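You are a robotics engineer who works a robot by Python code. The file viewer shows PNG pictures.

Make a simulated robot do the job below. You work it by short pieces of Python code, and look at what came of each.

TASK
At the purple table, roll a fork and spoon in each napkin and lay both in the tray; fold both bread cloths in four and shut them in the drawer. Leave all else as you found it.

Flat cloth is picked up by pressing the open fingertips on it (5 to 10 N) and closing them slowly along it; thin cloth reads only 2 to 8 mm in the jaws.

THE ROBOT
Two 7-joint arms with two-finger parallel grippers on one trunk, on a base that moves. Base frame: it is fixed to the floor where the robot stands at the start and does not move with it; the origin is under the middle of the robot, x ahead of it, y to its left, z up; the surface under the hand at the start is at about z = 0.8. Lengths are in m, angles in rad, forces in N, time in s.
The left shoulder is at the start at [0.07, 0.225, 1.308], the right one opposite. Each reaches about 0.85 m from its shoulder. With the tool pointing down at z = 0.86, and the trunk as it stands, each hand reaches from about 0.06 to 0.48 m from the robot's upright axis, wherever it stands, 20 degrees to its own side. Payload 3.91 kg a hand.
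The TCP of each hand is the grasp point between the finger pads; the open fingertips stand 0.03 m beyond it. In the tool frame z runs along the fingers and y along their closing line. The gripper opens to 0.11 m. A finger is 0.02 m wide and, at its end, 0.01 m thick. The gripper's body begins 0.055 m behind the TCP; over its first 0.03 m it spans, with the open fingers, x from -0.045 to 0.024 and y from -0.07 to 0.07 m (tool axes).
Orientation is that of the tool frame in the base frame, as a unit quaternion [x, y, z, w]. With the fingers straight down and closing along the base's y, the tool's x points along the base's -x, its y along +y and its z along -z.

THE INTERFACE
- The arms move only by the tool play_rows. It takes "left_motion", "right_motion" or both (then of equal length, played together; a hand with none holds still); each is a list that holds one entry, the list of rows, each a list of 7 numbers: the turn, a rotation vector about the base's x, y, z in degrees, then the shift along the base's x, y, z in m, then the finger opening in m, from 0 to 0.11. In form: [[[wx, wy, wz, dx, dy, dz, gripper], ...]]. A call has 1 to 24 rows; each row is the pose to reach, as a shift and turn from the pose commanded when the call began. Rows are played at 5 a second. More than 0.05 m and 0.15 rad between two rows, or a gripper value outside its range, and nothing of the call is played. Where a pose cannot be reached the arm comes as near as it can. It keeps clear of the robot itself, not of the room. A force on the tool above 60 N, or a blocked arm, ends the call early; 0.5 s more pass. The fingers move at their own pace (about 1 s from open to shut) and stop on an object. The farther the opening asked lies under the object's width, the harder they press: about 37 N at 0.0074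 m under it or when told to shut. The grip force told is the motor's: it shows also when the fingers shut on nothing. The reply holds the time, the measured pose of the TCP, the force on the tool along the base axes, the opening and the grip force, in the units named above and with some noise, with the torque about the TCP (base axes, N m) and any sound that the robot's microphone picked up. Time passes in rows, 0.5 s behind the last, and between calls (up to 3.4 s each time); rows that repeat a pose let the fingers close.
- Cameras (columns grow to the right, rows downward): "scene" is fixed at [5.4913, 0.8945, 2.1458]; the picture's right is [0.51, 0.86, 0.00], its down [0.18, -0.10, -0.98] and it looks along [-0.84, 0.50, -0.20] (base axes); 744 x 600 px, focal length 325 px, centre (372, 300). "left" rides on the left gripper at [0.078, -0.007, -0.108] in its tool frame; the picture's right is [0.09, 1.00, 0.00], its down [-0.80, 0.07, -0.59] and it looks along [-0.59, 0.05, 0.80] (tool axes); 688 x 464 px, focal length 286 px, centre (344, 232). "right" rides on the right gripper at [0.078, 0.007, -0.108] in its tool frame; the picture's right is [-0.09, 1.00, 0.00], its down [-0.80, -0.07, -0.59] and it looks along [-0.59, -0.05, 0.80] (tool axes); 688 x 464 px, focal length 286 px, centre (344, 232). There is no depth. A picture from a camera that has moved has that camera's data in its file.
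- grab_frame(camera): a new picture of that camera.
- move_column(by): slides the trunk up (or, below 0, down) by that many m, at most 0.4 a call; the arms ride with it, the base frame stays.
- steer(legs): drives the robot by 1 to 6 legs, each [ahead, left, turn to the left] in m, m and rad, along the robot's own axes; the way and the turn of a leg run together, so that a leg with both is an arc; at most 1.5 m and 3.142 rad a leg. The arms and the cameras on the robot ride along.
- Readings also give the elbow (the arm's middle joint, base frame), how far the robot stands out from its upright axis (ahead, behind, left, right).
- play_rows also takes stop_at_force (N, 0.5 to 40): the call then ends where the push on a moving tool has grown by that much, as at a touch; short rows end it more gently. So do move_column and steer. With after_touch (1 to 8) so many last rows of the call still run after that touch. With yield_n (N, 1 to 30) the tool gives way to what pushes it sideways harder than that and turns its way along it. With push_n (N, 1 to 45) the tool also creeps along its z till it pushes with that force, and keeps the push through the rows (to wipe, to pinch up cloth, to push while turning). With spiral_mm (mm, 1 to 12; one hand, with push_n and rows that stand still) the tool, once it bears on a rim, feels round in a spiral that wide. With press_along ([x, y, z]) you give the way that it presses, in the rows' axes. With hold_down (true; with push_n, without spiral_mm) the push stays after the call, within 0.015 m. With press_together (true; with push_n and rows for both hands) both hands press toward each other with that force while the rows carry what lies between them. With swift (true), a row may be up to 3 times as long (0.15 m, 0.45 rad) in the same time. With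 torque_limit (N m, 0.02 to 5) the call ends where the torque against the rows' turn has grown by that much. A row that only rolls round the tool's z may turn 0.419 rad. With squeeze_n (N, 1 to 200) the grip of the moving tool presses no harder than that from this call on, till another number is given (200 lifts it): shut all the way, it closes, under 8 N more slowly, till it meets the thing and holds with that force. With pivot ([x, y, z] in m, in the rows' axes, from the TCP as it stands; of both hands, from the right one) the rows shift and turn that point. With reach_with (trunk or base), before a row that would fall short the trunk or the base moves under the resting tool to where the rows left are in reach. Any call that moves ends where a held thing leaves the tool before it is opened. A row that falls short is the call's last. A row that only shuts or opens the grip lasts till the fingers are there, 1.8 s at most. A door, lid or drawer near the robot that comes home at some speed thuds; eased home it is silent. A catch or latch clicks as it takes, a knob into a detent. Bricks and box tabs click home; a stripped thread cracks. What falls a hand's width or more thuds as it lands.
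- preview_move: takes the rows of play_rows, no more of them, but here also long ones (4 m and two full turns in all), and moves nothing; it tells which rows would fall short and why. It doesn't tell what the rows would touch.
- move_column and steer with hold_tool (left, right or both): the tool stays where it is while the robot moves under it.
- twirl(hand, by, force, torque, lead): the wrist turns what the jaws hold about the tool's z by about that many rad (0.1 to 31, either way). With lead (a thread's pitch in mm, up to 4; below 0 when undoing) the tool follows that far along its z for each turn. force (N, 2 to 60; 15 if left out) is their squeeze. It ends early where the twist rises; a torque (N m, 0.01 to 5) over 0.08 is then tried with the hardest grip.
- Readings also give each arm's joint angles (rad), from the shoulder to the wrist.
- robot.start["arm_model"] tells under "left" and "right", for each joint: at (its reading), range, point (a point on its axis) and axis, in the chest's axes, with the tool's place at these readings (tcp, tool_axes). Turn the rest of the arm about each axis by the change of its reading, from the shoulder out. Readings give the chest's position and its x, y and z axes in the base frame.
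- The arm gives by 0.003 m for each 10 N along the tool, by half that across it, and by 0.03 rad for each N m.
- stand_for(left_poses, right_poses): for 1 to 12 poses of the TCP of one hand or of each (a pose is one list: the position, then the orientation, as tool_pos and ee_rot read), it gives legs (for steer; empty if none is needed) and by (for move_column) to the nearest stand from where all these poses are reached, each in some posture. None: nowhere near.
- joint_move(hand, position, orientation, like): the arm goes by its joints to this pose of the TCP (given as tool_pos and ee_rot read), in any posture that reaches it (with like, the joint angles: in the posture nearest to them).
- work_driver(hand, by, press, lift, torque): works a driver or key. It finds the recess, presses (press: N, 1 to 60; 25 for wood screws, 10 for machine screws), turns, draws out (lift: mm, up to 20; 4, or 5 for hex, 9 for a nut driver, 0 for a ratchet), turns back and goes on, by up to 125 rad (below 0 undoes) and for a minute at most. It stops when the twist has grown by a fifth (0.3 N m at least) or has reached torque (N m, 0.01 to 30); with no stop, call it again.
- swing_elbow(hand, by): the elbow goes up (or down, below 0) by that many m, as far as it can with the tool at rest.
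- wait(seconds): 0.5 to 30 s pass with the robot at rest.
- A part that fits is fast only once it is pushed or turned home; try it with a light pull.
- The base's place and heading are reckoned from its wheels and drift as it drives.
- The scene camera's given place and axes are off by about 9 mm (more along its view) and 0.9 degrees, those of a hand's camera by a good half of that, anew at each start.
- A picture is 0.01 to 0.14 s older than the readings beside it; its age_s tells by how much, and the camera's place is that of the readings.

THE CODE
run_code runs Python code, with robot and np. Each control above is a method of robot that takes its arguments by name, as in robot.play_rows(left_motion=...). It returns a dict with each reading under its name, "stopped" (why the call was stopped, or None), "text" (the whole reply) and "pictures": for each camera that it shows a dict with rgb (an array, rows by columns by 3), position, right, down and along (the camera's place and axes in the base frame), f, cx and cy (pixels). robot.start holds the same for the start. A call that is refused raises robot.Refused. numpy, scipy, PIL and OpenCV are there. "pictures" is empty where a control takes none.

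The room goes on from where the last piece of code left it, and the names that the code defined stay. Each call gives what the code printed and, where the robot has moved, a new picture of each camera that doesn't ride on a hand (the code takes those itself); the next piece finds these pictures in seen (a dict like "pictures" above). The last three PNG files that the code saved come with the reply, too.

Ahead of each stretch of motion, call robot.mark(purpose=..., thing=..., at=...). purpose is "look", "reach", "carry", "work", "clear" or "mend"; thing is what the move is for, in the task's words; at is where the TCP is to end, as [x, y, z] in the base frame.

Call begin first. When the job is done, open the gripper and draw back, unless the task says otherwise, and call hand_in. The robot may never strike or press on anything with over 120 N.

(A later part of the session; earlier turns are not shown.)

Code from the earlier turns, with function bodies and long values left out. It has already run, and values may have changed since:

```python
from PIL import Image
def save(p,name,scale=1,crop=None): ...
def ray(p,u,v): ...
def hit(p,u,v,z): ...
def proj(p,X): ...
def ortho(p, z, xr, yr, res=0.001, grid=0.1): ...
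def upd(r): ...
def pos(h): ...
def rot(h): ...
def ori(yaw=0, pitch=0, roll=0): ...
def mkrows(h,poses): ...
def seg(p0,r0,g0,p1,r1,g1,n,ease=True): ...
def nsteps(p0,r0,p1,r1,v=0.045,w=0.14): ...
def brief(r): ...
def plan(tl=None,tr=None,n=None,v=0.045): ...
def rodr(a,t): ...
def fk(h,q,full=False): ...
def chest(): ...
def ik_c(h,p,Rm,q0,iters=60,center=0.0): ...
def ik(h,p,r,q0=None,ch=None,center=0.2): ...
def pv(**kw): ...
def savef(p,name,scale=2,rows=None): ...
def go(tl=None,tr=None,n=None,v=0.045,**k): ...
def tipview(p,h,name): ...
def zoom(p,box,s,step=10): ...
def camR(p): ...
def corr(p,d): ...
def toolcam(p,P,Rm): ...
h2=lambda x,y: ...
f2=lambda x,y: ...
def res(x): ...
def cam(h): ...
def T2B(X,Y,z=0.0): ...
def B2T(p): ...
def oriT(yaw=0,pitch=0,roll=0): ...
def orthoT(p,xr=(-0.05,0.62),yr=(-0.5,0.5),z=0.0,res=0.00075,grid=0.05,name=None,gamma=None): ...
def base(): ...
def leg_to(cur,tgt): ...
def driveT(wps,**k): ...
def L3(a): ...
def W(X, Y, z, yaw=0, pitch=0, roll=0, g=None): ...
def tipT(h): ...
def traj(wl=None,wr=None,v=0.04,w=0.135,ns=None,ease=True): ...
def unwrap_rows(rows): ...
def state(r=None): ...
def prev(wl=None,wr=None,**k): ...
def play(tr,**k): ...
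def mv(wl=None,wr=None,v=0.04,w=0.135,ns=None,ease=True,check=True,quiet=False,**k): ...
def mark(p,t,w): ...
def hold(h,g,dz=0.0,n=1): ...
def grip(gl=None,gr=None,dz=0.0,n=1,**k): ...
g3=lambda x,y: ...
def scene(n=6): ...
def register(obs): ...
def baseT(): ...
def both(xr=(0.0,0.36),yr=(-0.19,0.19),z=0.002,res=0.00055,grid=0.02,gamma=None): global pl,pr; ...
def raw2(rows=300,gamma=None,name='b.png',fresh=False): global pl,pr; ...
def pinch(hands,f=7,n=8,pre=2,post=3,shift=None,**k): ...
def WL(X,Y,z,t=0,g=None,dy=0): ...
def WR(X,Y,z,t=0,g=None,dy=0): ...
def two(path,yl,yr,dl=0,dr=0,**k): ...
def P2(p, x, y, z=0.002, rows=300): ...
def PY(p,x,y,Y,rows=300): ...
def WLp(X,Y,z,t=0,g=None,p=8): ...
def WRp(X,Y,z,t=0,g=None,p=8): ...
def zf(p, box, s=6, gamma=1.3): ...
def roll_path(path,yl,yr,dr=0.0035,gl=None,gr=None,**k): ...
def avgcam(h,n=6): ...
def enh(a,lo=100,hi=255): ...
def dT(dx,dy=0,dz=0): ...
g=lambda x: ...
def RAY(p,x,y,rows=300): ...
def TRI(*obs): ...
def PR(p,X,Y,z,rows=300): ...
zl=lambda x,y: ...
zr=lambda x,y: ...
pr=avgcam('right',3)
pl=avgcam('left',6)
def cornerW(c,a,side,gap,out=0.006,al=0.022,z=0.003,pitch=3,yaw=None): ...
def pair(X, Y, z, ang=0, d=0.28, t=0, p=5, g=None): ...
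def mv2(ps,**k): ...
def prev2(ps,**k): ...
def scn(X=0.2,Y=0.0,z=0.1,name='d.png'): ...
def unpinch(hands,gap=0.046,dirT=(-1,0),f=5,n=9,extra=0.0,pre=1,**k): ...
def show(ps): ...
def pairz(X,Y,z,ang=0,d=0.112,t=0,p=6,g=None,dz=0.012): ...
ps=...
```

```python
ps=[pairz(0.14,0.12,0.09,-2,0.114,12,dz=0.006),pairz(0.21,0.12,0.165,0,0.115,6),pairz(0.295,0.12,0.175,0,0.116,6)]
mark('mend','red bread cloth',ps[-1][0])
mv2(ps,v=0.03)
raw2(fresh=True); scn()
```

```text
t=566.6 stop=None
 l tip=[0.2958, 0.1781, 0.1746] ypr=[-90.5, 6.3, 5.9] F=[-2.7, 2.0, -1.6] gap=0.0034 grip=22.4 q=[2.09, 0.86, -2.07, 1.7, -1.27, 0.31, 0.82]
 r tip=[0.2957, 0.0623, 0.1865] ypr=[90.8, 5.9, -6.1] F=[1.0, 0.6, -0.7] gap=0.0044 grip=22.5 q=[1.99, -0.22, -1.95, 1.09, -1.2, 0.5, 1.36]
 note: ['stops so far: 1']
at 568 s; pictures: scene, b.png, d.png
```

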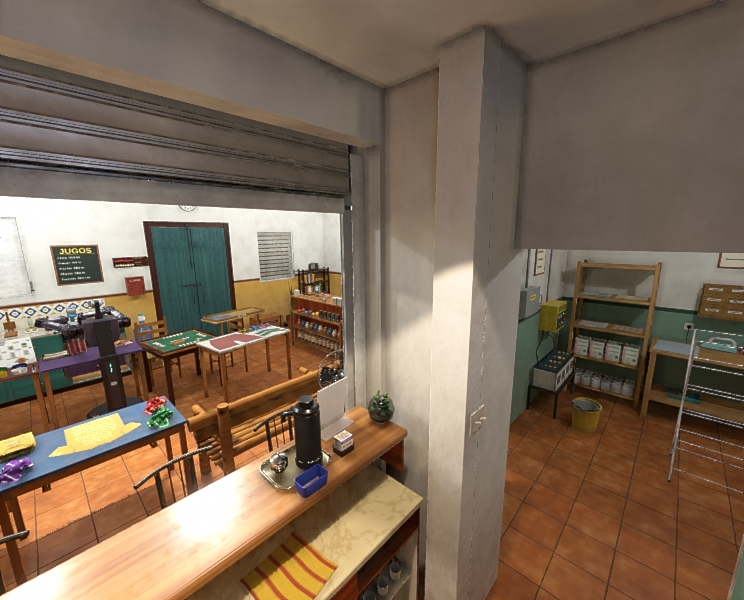

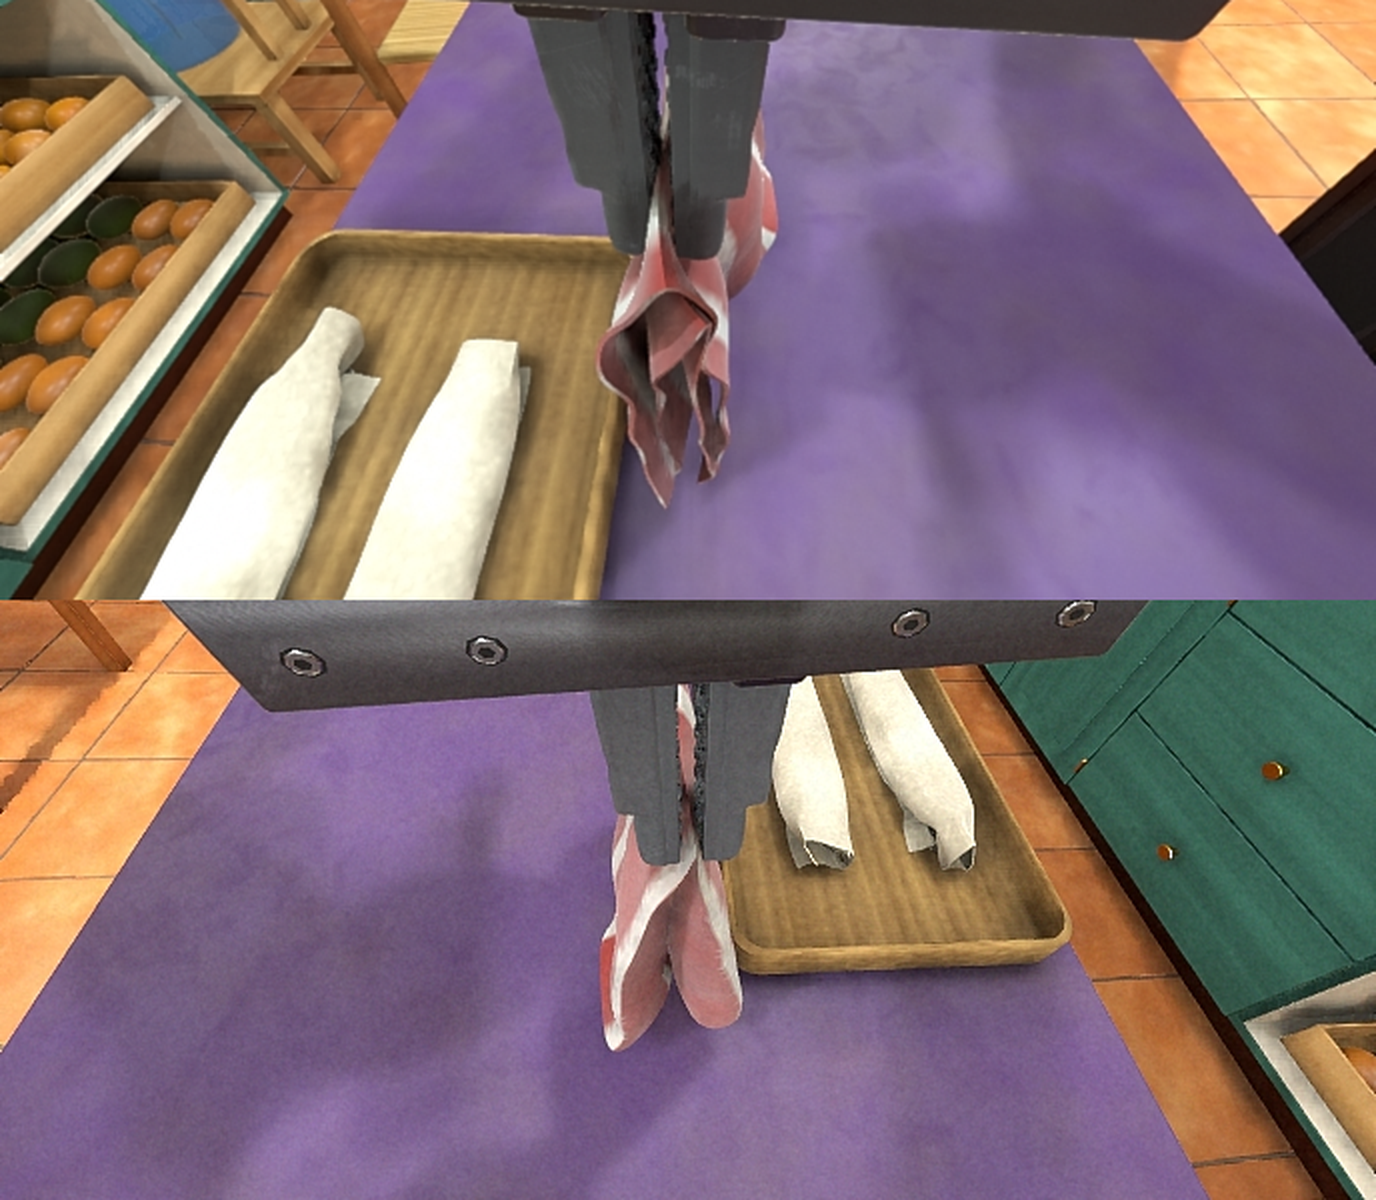

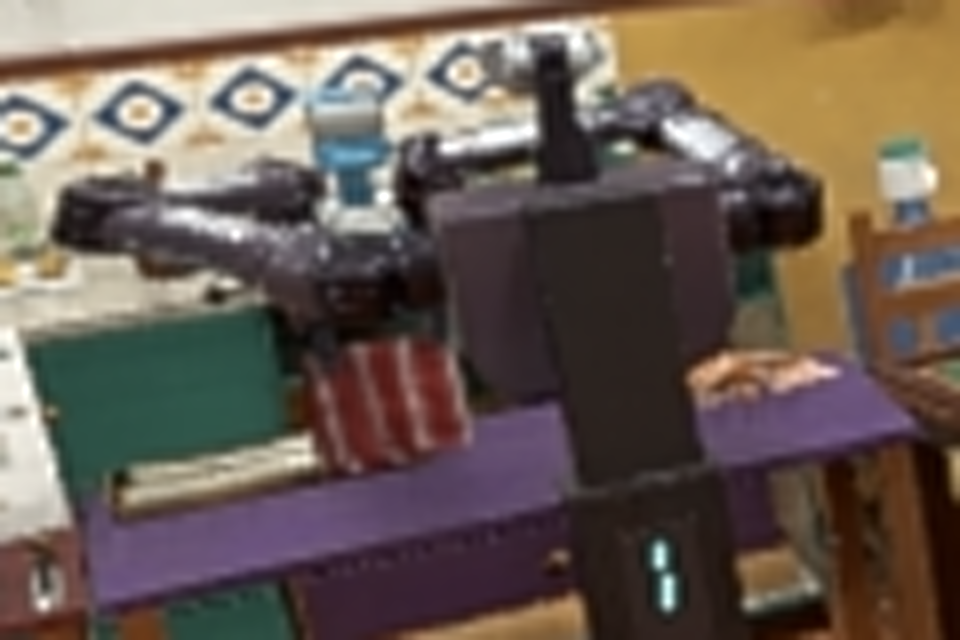

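```python
for nm,(p,x,y) in dict(Ar=(pr,617,1050),Br=(pr,722,1026),Bl=(pl,666,506),Al=(pl,705,482),Ar_l=(pl,770,245)).items():
    print(nm,[P2(p,x,y,z).tolist() for z in (0.02,0.035,0.05)])
print(TRI((pr,617,1050),(pl,770,245)))
print(B2T(pr['position']),B2T(pl['position']))
Image.fromarray(np.hstack([zf(avgcam('left',5),(560,100,820,540),4,1.0),zf(avgcam('right',5),(560,100,820,540),4,1.0)])).save('c.png')
```

```text
Ar [[0.2756, 0.049, 0.02], [0.2756, 0.0453, 0.035], [0.2755, 0.0415, 0.05]]
Br [[0.3267, 0.0566, 0.02], [0.3241, 0.0524, 0.035], [0.3215, 0.0483, 0.05]]
Bl [[0.312, 0.2098, 0.02], [0.3099, 0.2125, 0.035], [0.3077, 0.2152, 0.05]]
Al [[0.2968, 0.2003, 0.02], [0.2955, 0.2035, 0.035], [0.2942, 0.2067, 0.05]]
Ar_l [[0.269, 0.0851, 0.02], [0.2692, 0.0947, 0.035], [0.2695, 0.1043, 0.05]]
(array([ 0.2719,  0.0592, -0.0202]), array([0.0037, 0.0037]))
[ 0.27523363 -0.02602077  0.31955984] [0.27357451 0.25808642 0.2894295 ]
at 568 s; pictures: c.png
```

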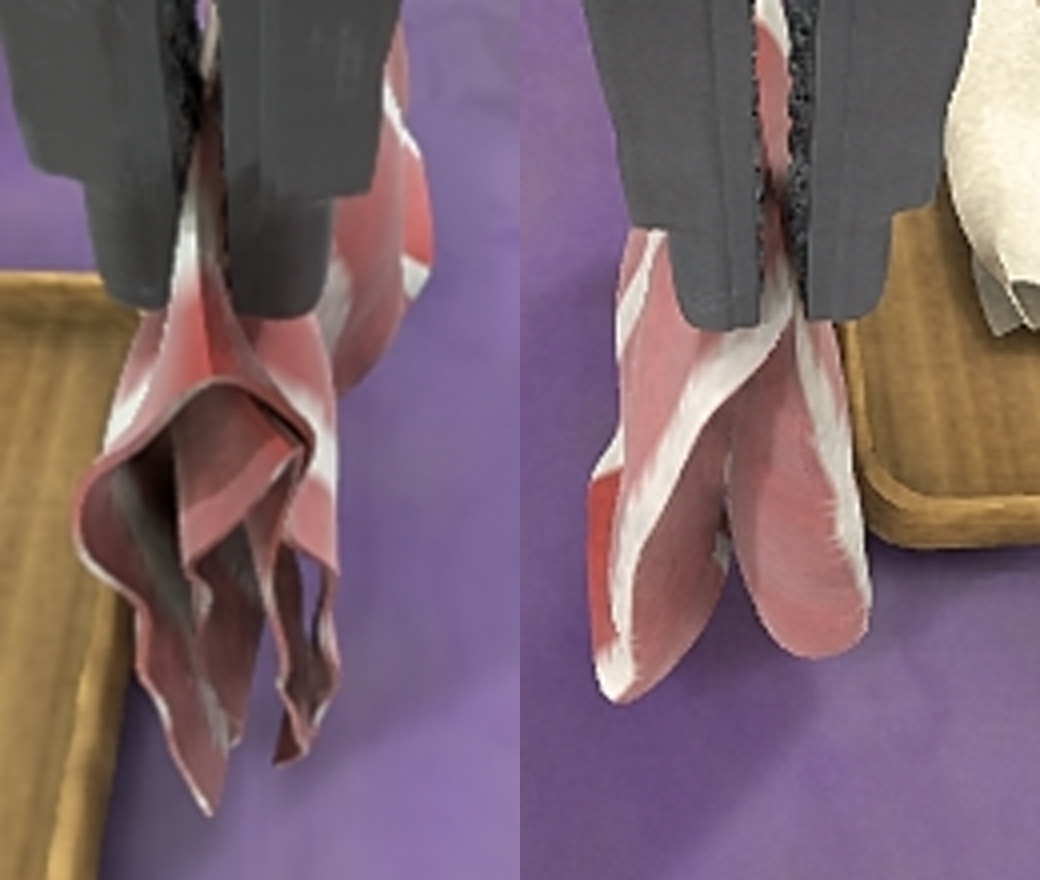

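```python
ps=[pairz(0.298,0.12,0.153,0,0.116,20),pairz(0.25,0.12,0.137,0,0.116,22),pairz(0.20,0.12,0.118,0,0.116,22)]
mark('work','red bread cloth',ps[-1][0])
mv2(ps,v=0.022)
raw2(fresh=True)
```

```text
t=570.3 stop=None
 l tip=[0.199, 0.1776, 0.118] ypr=[-92.1, 5.4, 22.0] F=[-1.4, 0.7, 0.9] gap=0.0034 grip=22.9 q=[2.08, 1.3, -2.16, 2.31, -1.1, -0.23, 0.92]
 r tip=[0.1989, 0.0624, 0.1303] ypr=[92.2, 5.7, -21.8] F=[-1.8, 0.0, -1.0] gap=0.0044 grip=22.6 q=[1.97, -0.15, -1.89, 1.7, -1.14, -0.05, 1.84]
 note: ['stops so far: 1']
at 570 s; pictures: scene, b.png
```

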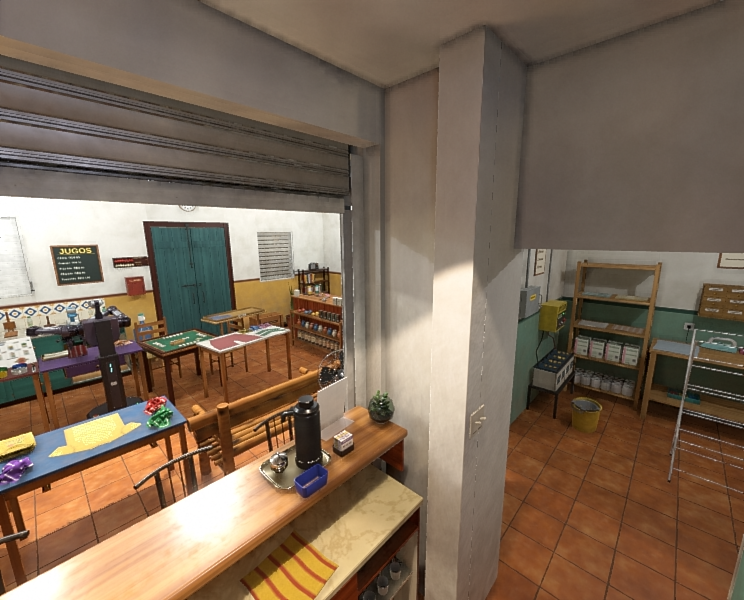

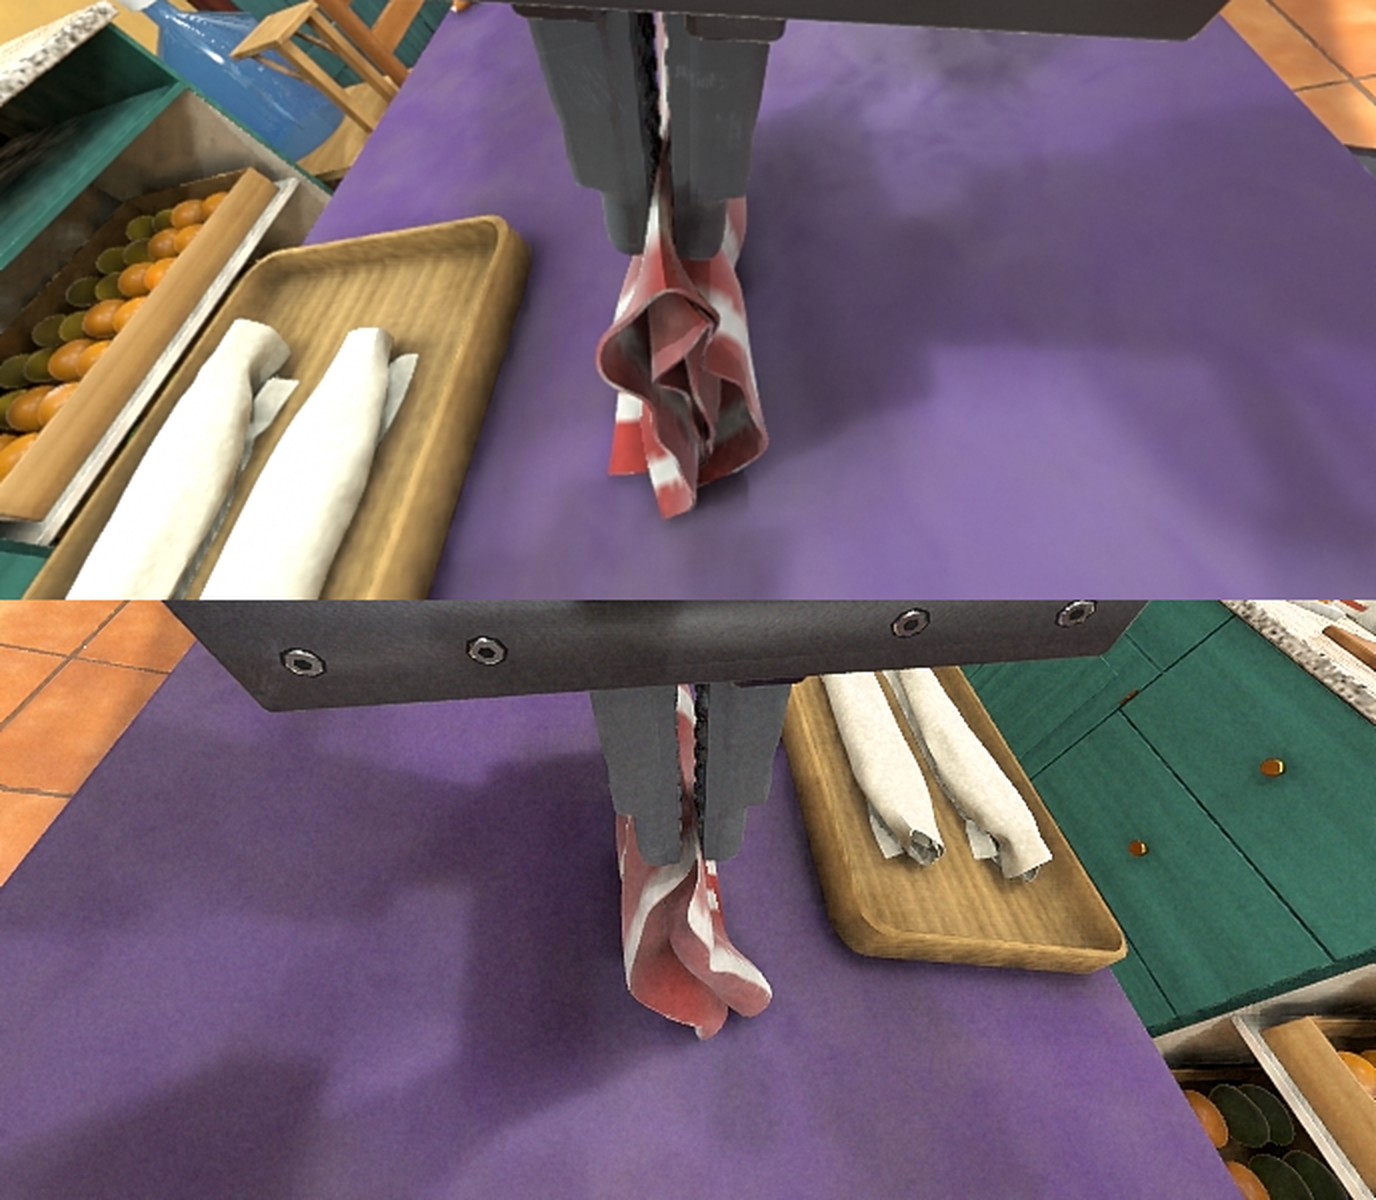

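```python
ps=[pairz(0.16,0.12,0.088,-1,0.116,22,dz=0.01),pairz(0.122,0.12,0.047,-3,0.116,23,dz=0.005),pairz(0.097,0.12,0.014,-5,0.116,23,dz=0.0)]
mv2(ps,v=0.018)
both(xr=(0.0,0.30),yr=(-0.04,0.28),res=0.0005,z=0.005)
raw2()
```

```text
t=573.6 stop=None
 l tip=[0.1022, 0.1781, 0.0146] ypr=[-97.4, 5.6, 23.2] F=[-1.4, -0.2, 2.1] gap=0.0034 grip=23.4 q=[1.7, 1.6, -2.31, 2.44, -0.69, -0.57, 0.41]
 r tip=[0.0925, 0.0614, 0.0146] ypr=[87.6, 5.5, -23.5] F=[-1.8, -0.6, 1.9] gap=0.0044 grip=22.5 q=[1.65, -0.35, -1.99, 1.76, -1.26, -0.4, 2.19]
 note: ['stops so far: 1']
at 574 s; pictures: scene, a.png, b.png
```

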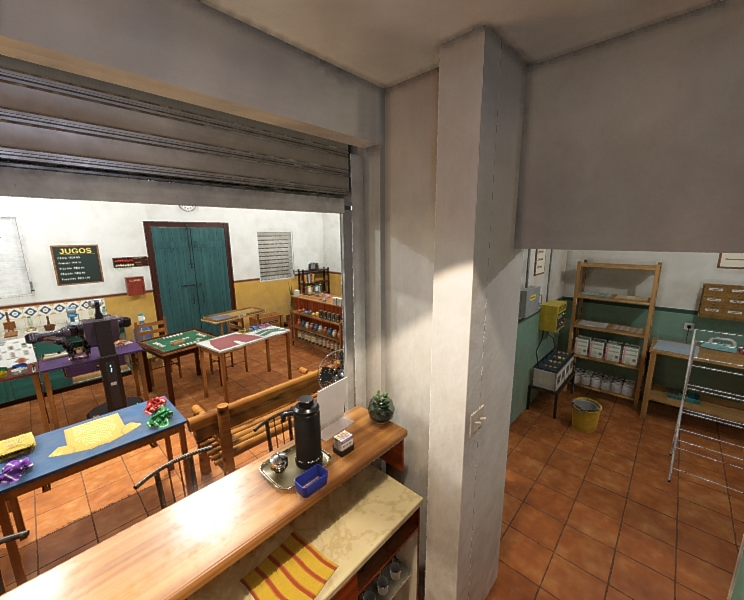

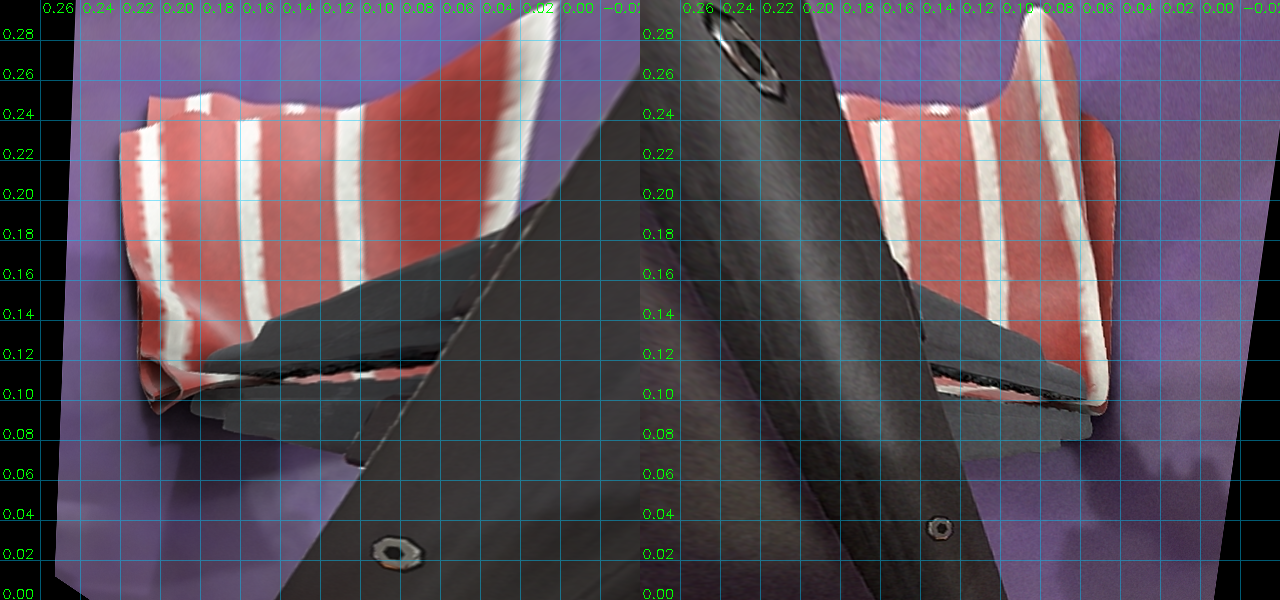

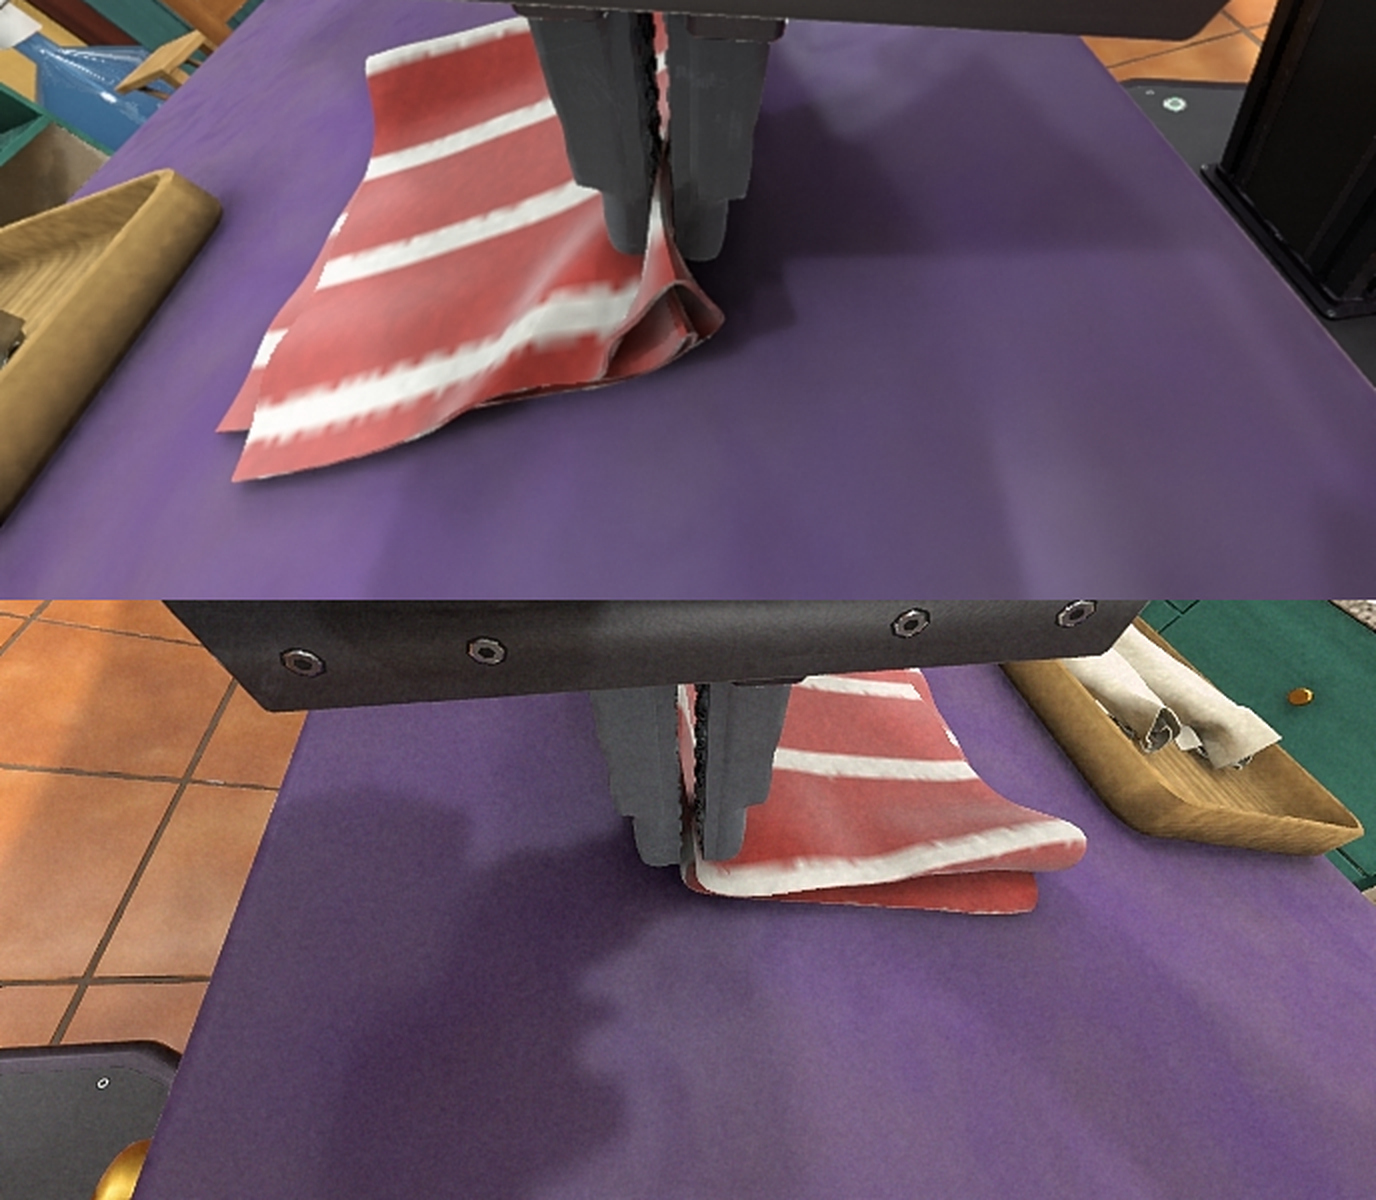

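```python
ps=[pairz(0.085,0.12,0.015,-5,0.116,18,g=0.036,dz=0.0),pairz(0.062,0.12,0.018,-5,0.118,12,g=0.036,dz=0.0)]
mark('clear','red bread cloth',ps[-1][0])
mv2(ps,v=0.01,ns=[5,3],ease=False)
raw2(fresh=True)
```

```text
t=575.6 stop=None
 l tip=[0.0672, 0.1793, 0.0182] ypr=[-96.2, 5.8, 12.1] F=[-2.8, 2.5, 2.0] gap=0.0359 grip=0.1 q=[1.74, 1.52, -2.23, 2.45, -0.99, -0.43, 0.68]
 r tip=[0.0577, 0.0612, 0.0174] ypr=[86.1, 5.8, -11.8] F=[-2.3, 0.0, -0.1] gap=0.0363 grip=0.0 q=[1.61, -0.26, -1.92, 1.79, -1.24, -0.27, 2.13]
 note: ['stops so far: 1']
at 576 s; pictures: scene, b.png
```

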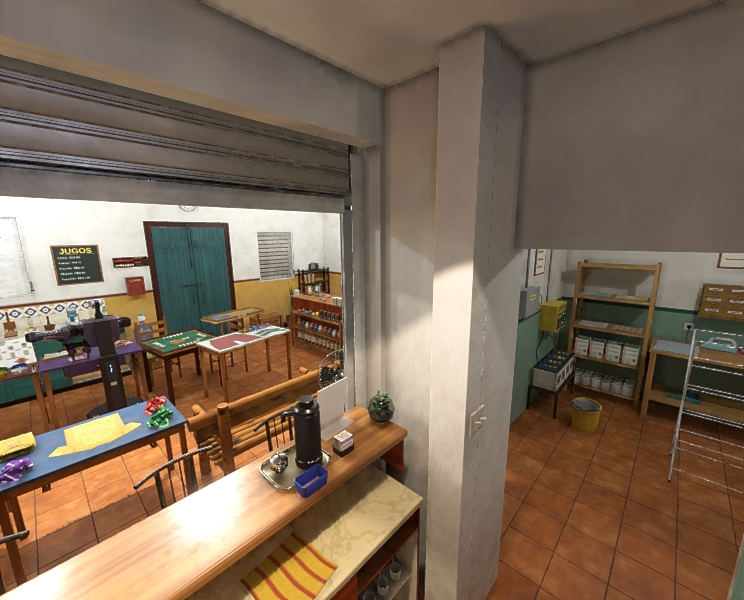

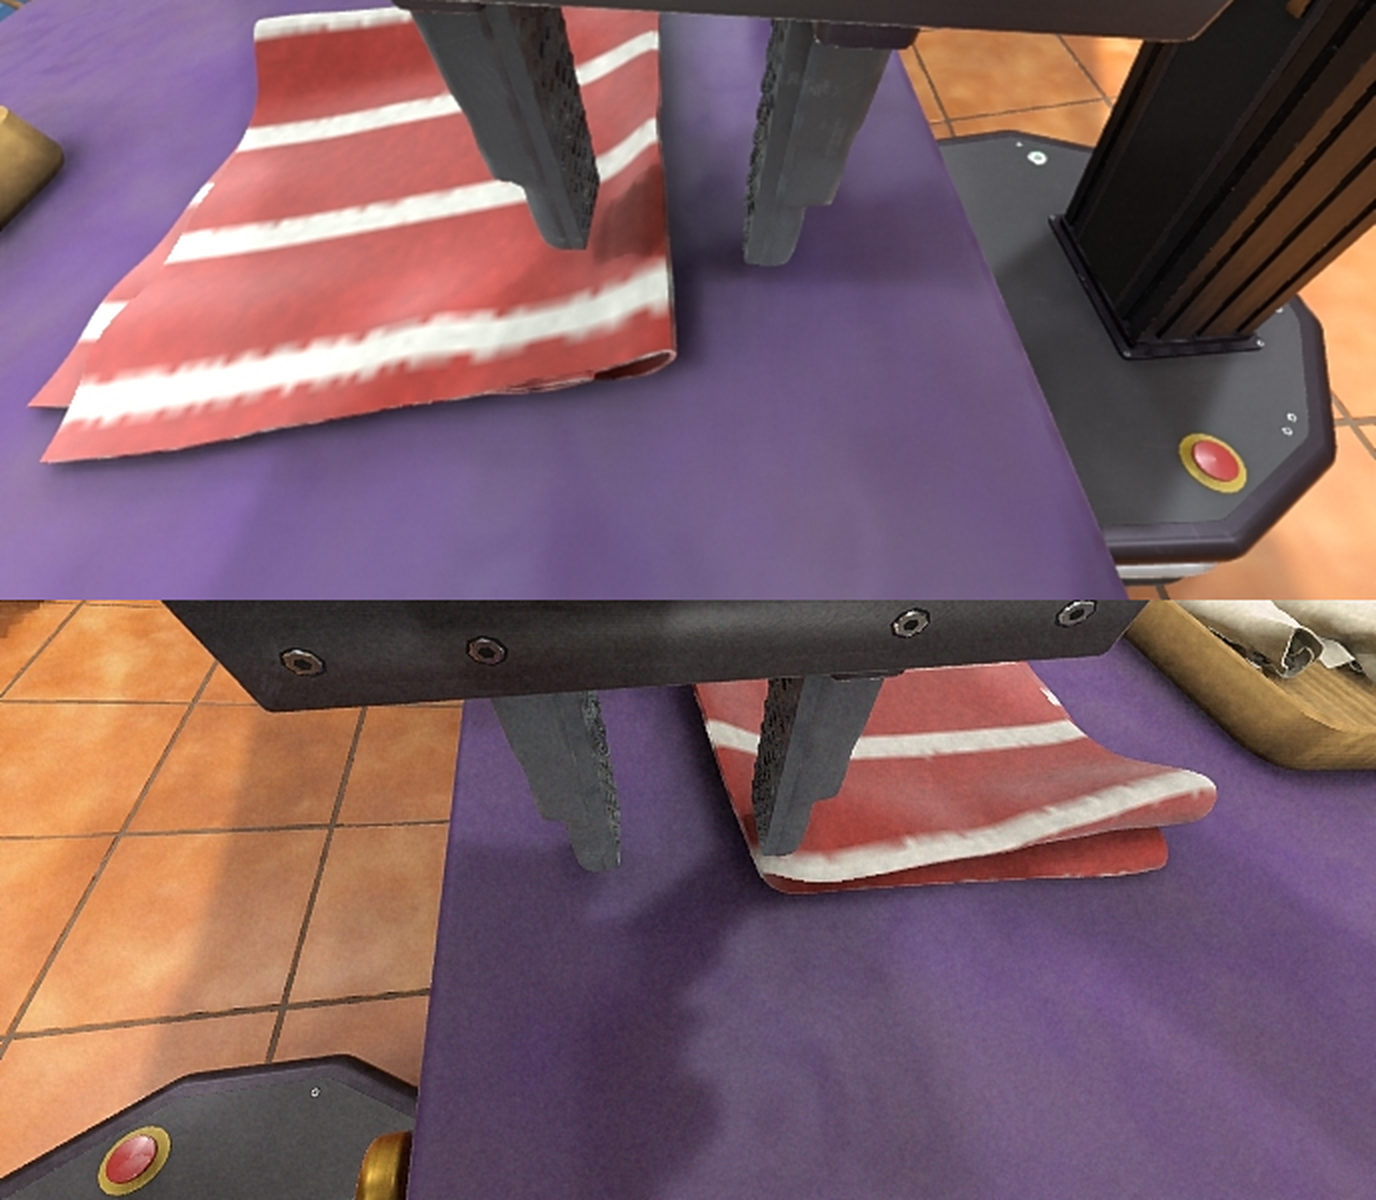

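```python
print(TRI((pl,258,22),(pr,1208,780)))
for nm,(p,x,y) in dict(top_open=(pl,41,462),low_open=(pl,29,405),fold_l=(pl,672,365),fold_r=(pr,775,890),A_r=(pr,1163,868)).items(): print(nm,P2(p,x,y,0.004))
both(xr=(0.0,0.30),yr=(-0.04,0.28),res=0.0005,z=0.005)
# drawer knob and column
print('knob ray',RAY(pr,392,1170))
for z in (-0.45,-0.5,-0.55): print('column foot',P2(pl,1125,355,z),P2(pl,1050,218,z),P2(pl,1262,345,z))
```

```text
(array([0.2425, 0.0629, 0.0302]), array([0.0001, 0.0001]))
top_open [0.2341 0.2203 0.004 ]
low_open [0.2527 0.2051 0.004 ]
fold_l [0.0698 0.209  0.004 ]
fold_r [0.0837 0.0468 0.004 ]
A_r [0.231  0.0442 0.004 ]
knob ray (array([ 0.0163957 , -0.02417613,  0.14766307]), array([-0.17766318,  0.13491074, -0.97479992]))
column foot [-0.2453  0.0458 -0.45  ] [-0.2439 -0.1057 -0.45  ] [-0.3554  0.0463 -0.45  ]
column foot [-0.2699  0.0272 -0.5   ] [-0.2684 -0.1373 -0.5   ] [-0.3895  0.0277 -0.5   ]
column foot [-0.2945  0.0086 -0.55  ] [-0.2929 -0.169  -0.55  ] [-0.4236  0.0092 -0.55  ]
at 576 s; pictures: a.png
```

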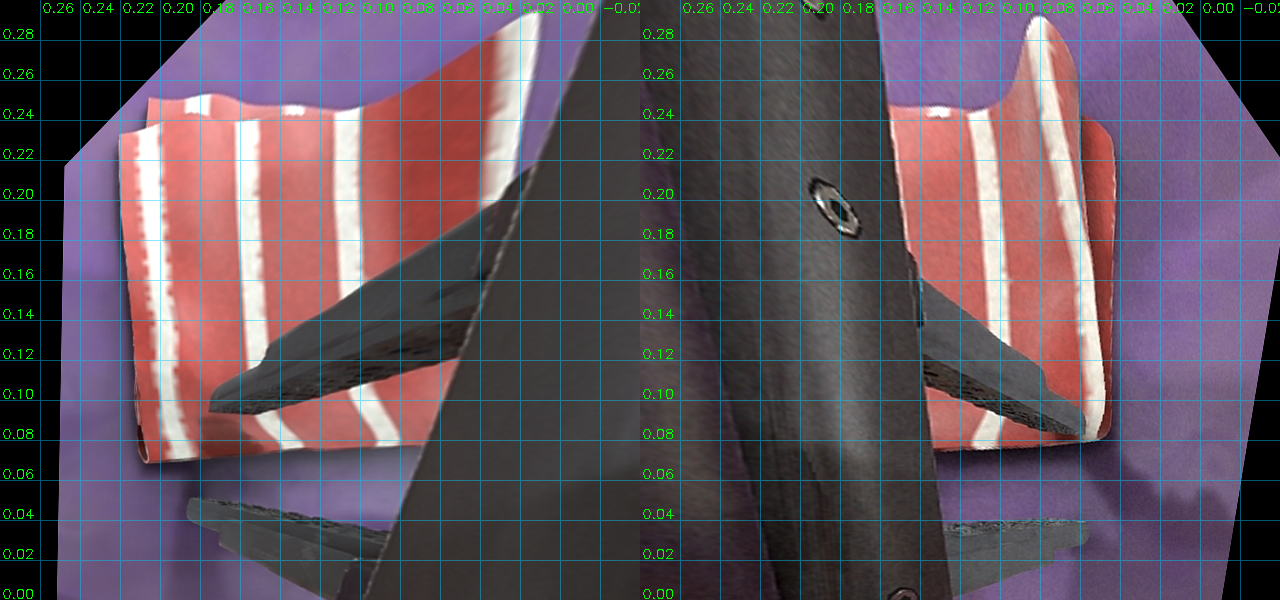

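```python
wl=[WLp(0.07,0.18,0.06,8,0.046,8),W(0.12,0.12,0.13,-85,18,0,0.046),W(0.20,0.02,0.16,-75,25,0,0.046)]
wr=[WRp(0.065,0.05,0.06,8,0.046,8),W(0.17,-0.12,0.15,70,8,0,0.046),W(0.36,-0.33,0.16,25,8,0,0.046)]
mark('reach','orange bread cloth',wr[-1])
mv(wl,wr,v=0.04)
pr=avgcam('right',5); pl=avgcam('left',5)
orthoT(pr,(0.26,0.60),(-0.50,-0.12),0.004,0.0004,0.02,'a.png')
raw2()
```

```text
t=579.9 stop=None
 l tip=[0.2, 0.0197, 0.1596] ypr=[-74.9, 25.1, 0.0] F=[-2.7, 0.6, -0.1] gap=0.0460 grip=0.1 q=[1.84, 0.96, -1.79, 2.13, -1.05, 0.18, 1.49]
 r tip=[0.3584, -0.3288, 0.1604] ypr=[25.2, 7.9, -0.2] F=[0.1, -0.2, 1.2] gap=0.0464 grip=0.0 q=[1.94, 0.7, -2.01, 1.4, -1.29, 0.27, 1.83]
 note: ['stops so far: 1']
at 580 s; pictures: scene, a.png, b.png
```

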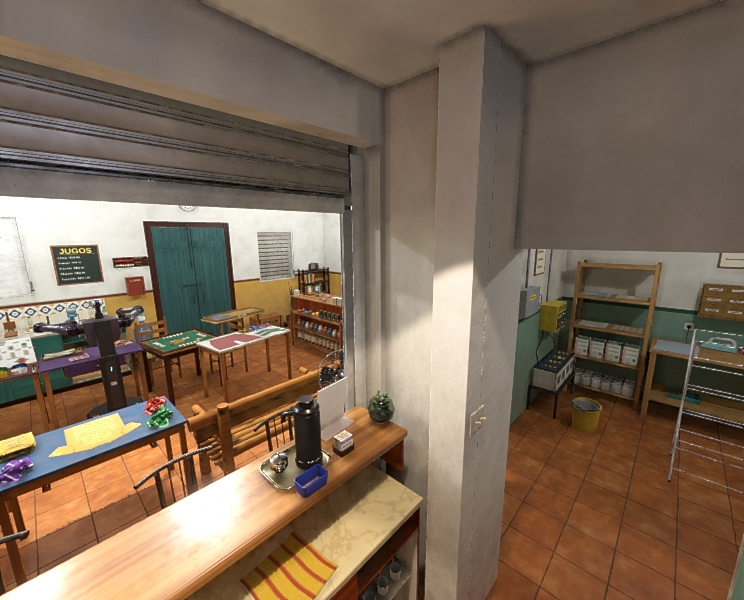

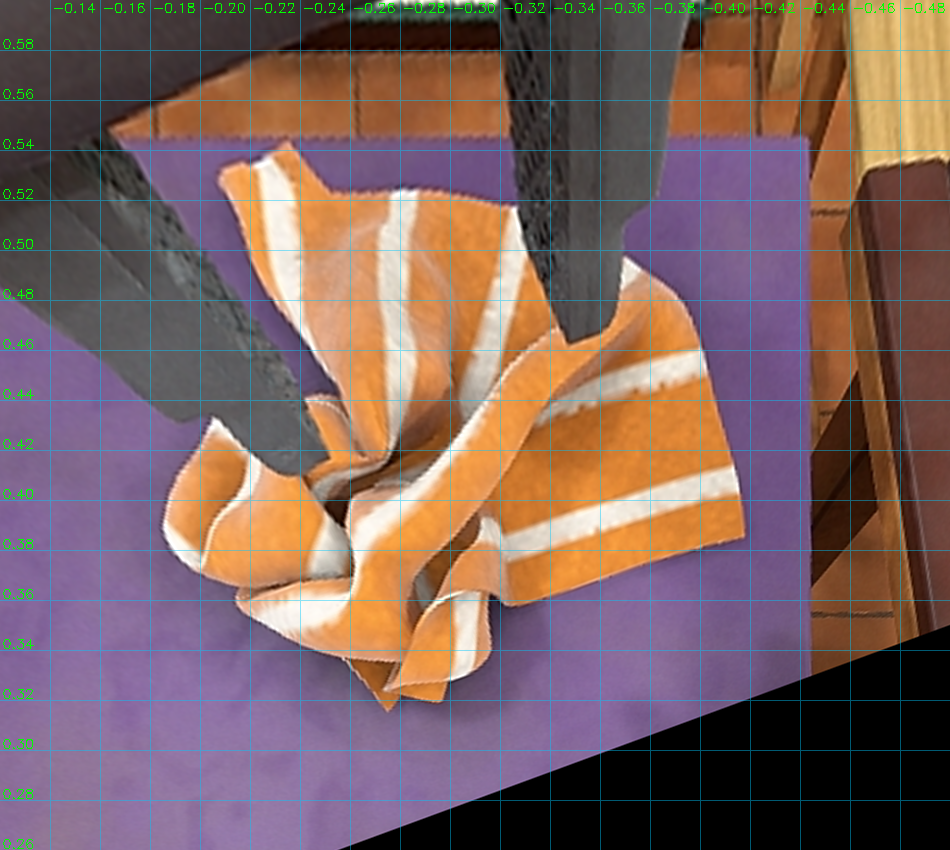

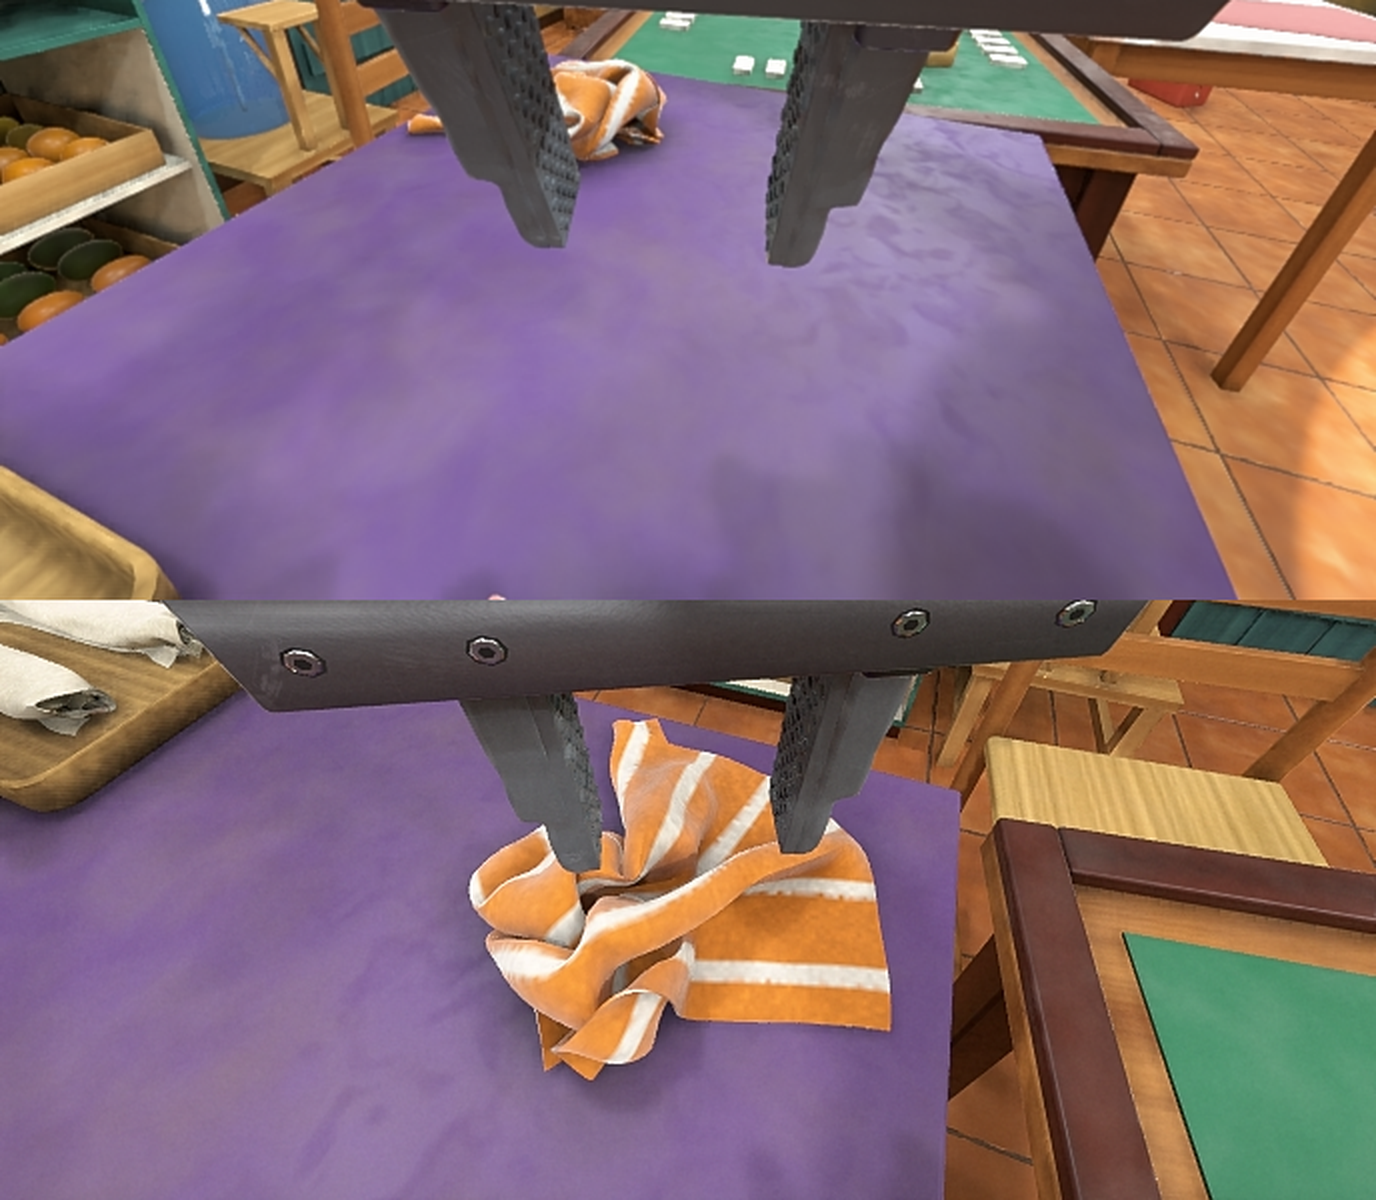

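```python
o1=P2(pr,890,1030); oa=P2(pr,881,910); print(o1,oa,P2(pr,612,722))
wr=[cornerW(o1,oa,+1,0.045,z=0.05),cornerW(o1,oa,+1,0.045,z=0.004)]
print(prev(None,wr))
print(prev(None,wr+[W(0.33,-0.39,0.02,20,3),W(0.22,-0.385,0.02,28,3),W(0.12,-0.37,0.015,30,3)]))
for Y,yaw in ((-0.15,-140),(-0.2,-150),(-0.25,-155)):
    print(Y,prev([W(0.3,-0.08,0.12,-110,15,0),W(0.39,Y,0.004,yaw,3,0)],None)[1][:330])
```

```text
[ 0.3866 -0.418   0.002 ] [ 0.447  -0.4065  0.002 ] [ 0.531  -0.2047  0.002 ]
centre [ 0.4029 -0.3859] heading 10.8
centre [ 0.4029 -0.3859] heading 10.8
(6, 'every row is in reach')
(13, 'every row is in reach')
-0.15 left hand would fall short: row 9, 10 (row 9: the arm would meet the robot's body; short by 0.027 m and 0.087 rad; no clear posture reaches the last pose from here; it does with the base 0.1 m ahead and 0.0 to the left; it does with the tool turned by [-0.105, 0.506, 0.017] rad about the base axes; with reach_with the robot look
-0.2 left hand would fall short: row 10, 11, 12 (row 10: the arm would meet the robot's body; short by 0.03 m and 0.105 rad; no clear posture reaches the last pose from here; it does with the base 0.071 m ahead and -0.071 to the left; it does with the tool turned by [-0.017, 0.524, 0.017] rad about the base axes; with reach_with the 
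-0.25 left hand would fall short: row 9, 10, 11, 12 (row 9: the arm would meet the robot's body; short by 0.023 m and 0.087 rad; no clear posture reaches the last pose from here; it does with the base 0.141 m ahead and -0.141 to the left; with reach_with the robot looks for a place from which the rows are in reach)
at 580 s; pictures: scene
```

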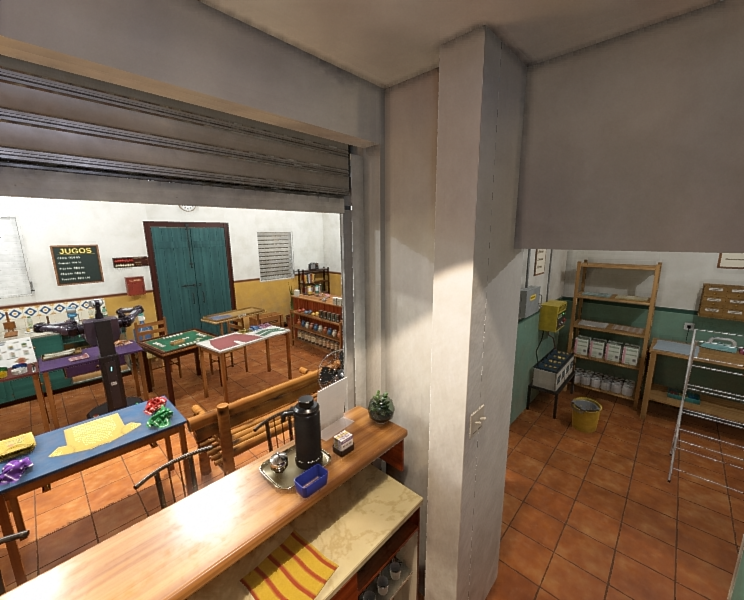

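```python
wr=[cornerW(o1,oa,+1,0.045,z=0.04),cornerW(o1,oa,+1,0.045,z=0.004)]
mark('reach','orange bread cloth',wr[-1])
mv(None,wr,v=0.025,ns=[None,3])
pinch(['right'],f=7,n=9,pre=1)
raw2(fresh=True)
```

```text
centre [ 0.4029 -0.3859] heading 10.8
centre [ 0.4029 -0.3859] heading 10.8
t=582.5 stop=None
 l tip=[0.2, 0.0197, 0.1596] ypr=[-74.9, 25.0, -0.0] F=[-4.0, 0.6, 0.4] gap=0.0460 grip=0.1 q=[1.84, 0.96, -1.79, 2.13, -1.05, 0.18, 1.49]
 r tip=[0.4039, -0.3861, 0.0038] ypr=[10.8, 2.9, 0.2] F=[-0.7, 1.1, 0.8] gap=0.0464 grip=0.1 q=[1.58, 0.46, -2.12, 0.8, -1.1, 0.37, 1.82]
 note: ['stops so far: 1']
t=586.6 stop=None
 l tip=[0.1998, 0.0202, 0.1598] ypr=[-74.9, 25.1, 0.0] F=[-3.8, 1.6, 0.7] gap=0.0460 grip=0.1 q=[1.84, 0.96, -1.79, 2.13, -1.05, 0.18, 1.49]
 r tip=[0.4046, -0.385, 0.0021] ypr=[10.3, 3.2, -0.0] F=[-0.2, 0.1, 7.1] gap=0.0027 grip=22.5 q=[1.57, 0.46, -2.12, 0.8, -1.1, 0.36, 1.83]
 note: ['stops so far: 1']
at 587 s; pictures: scene, b.png
```

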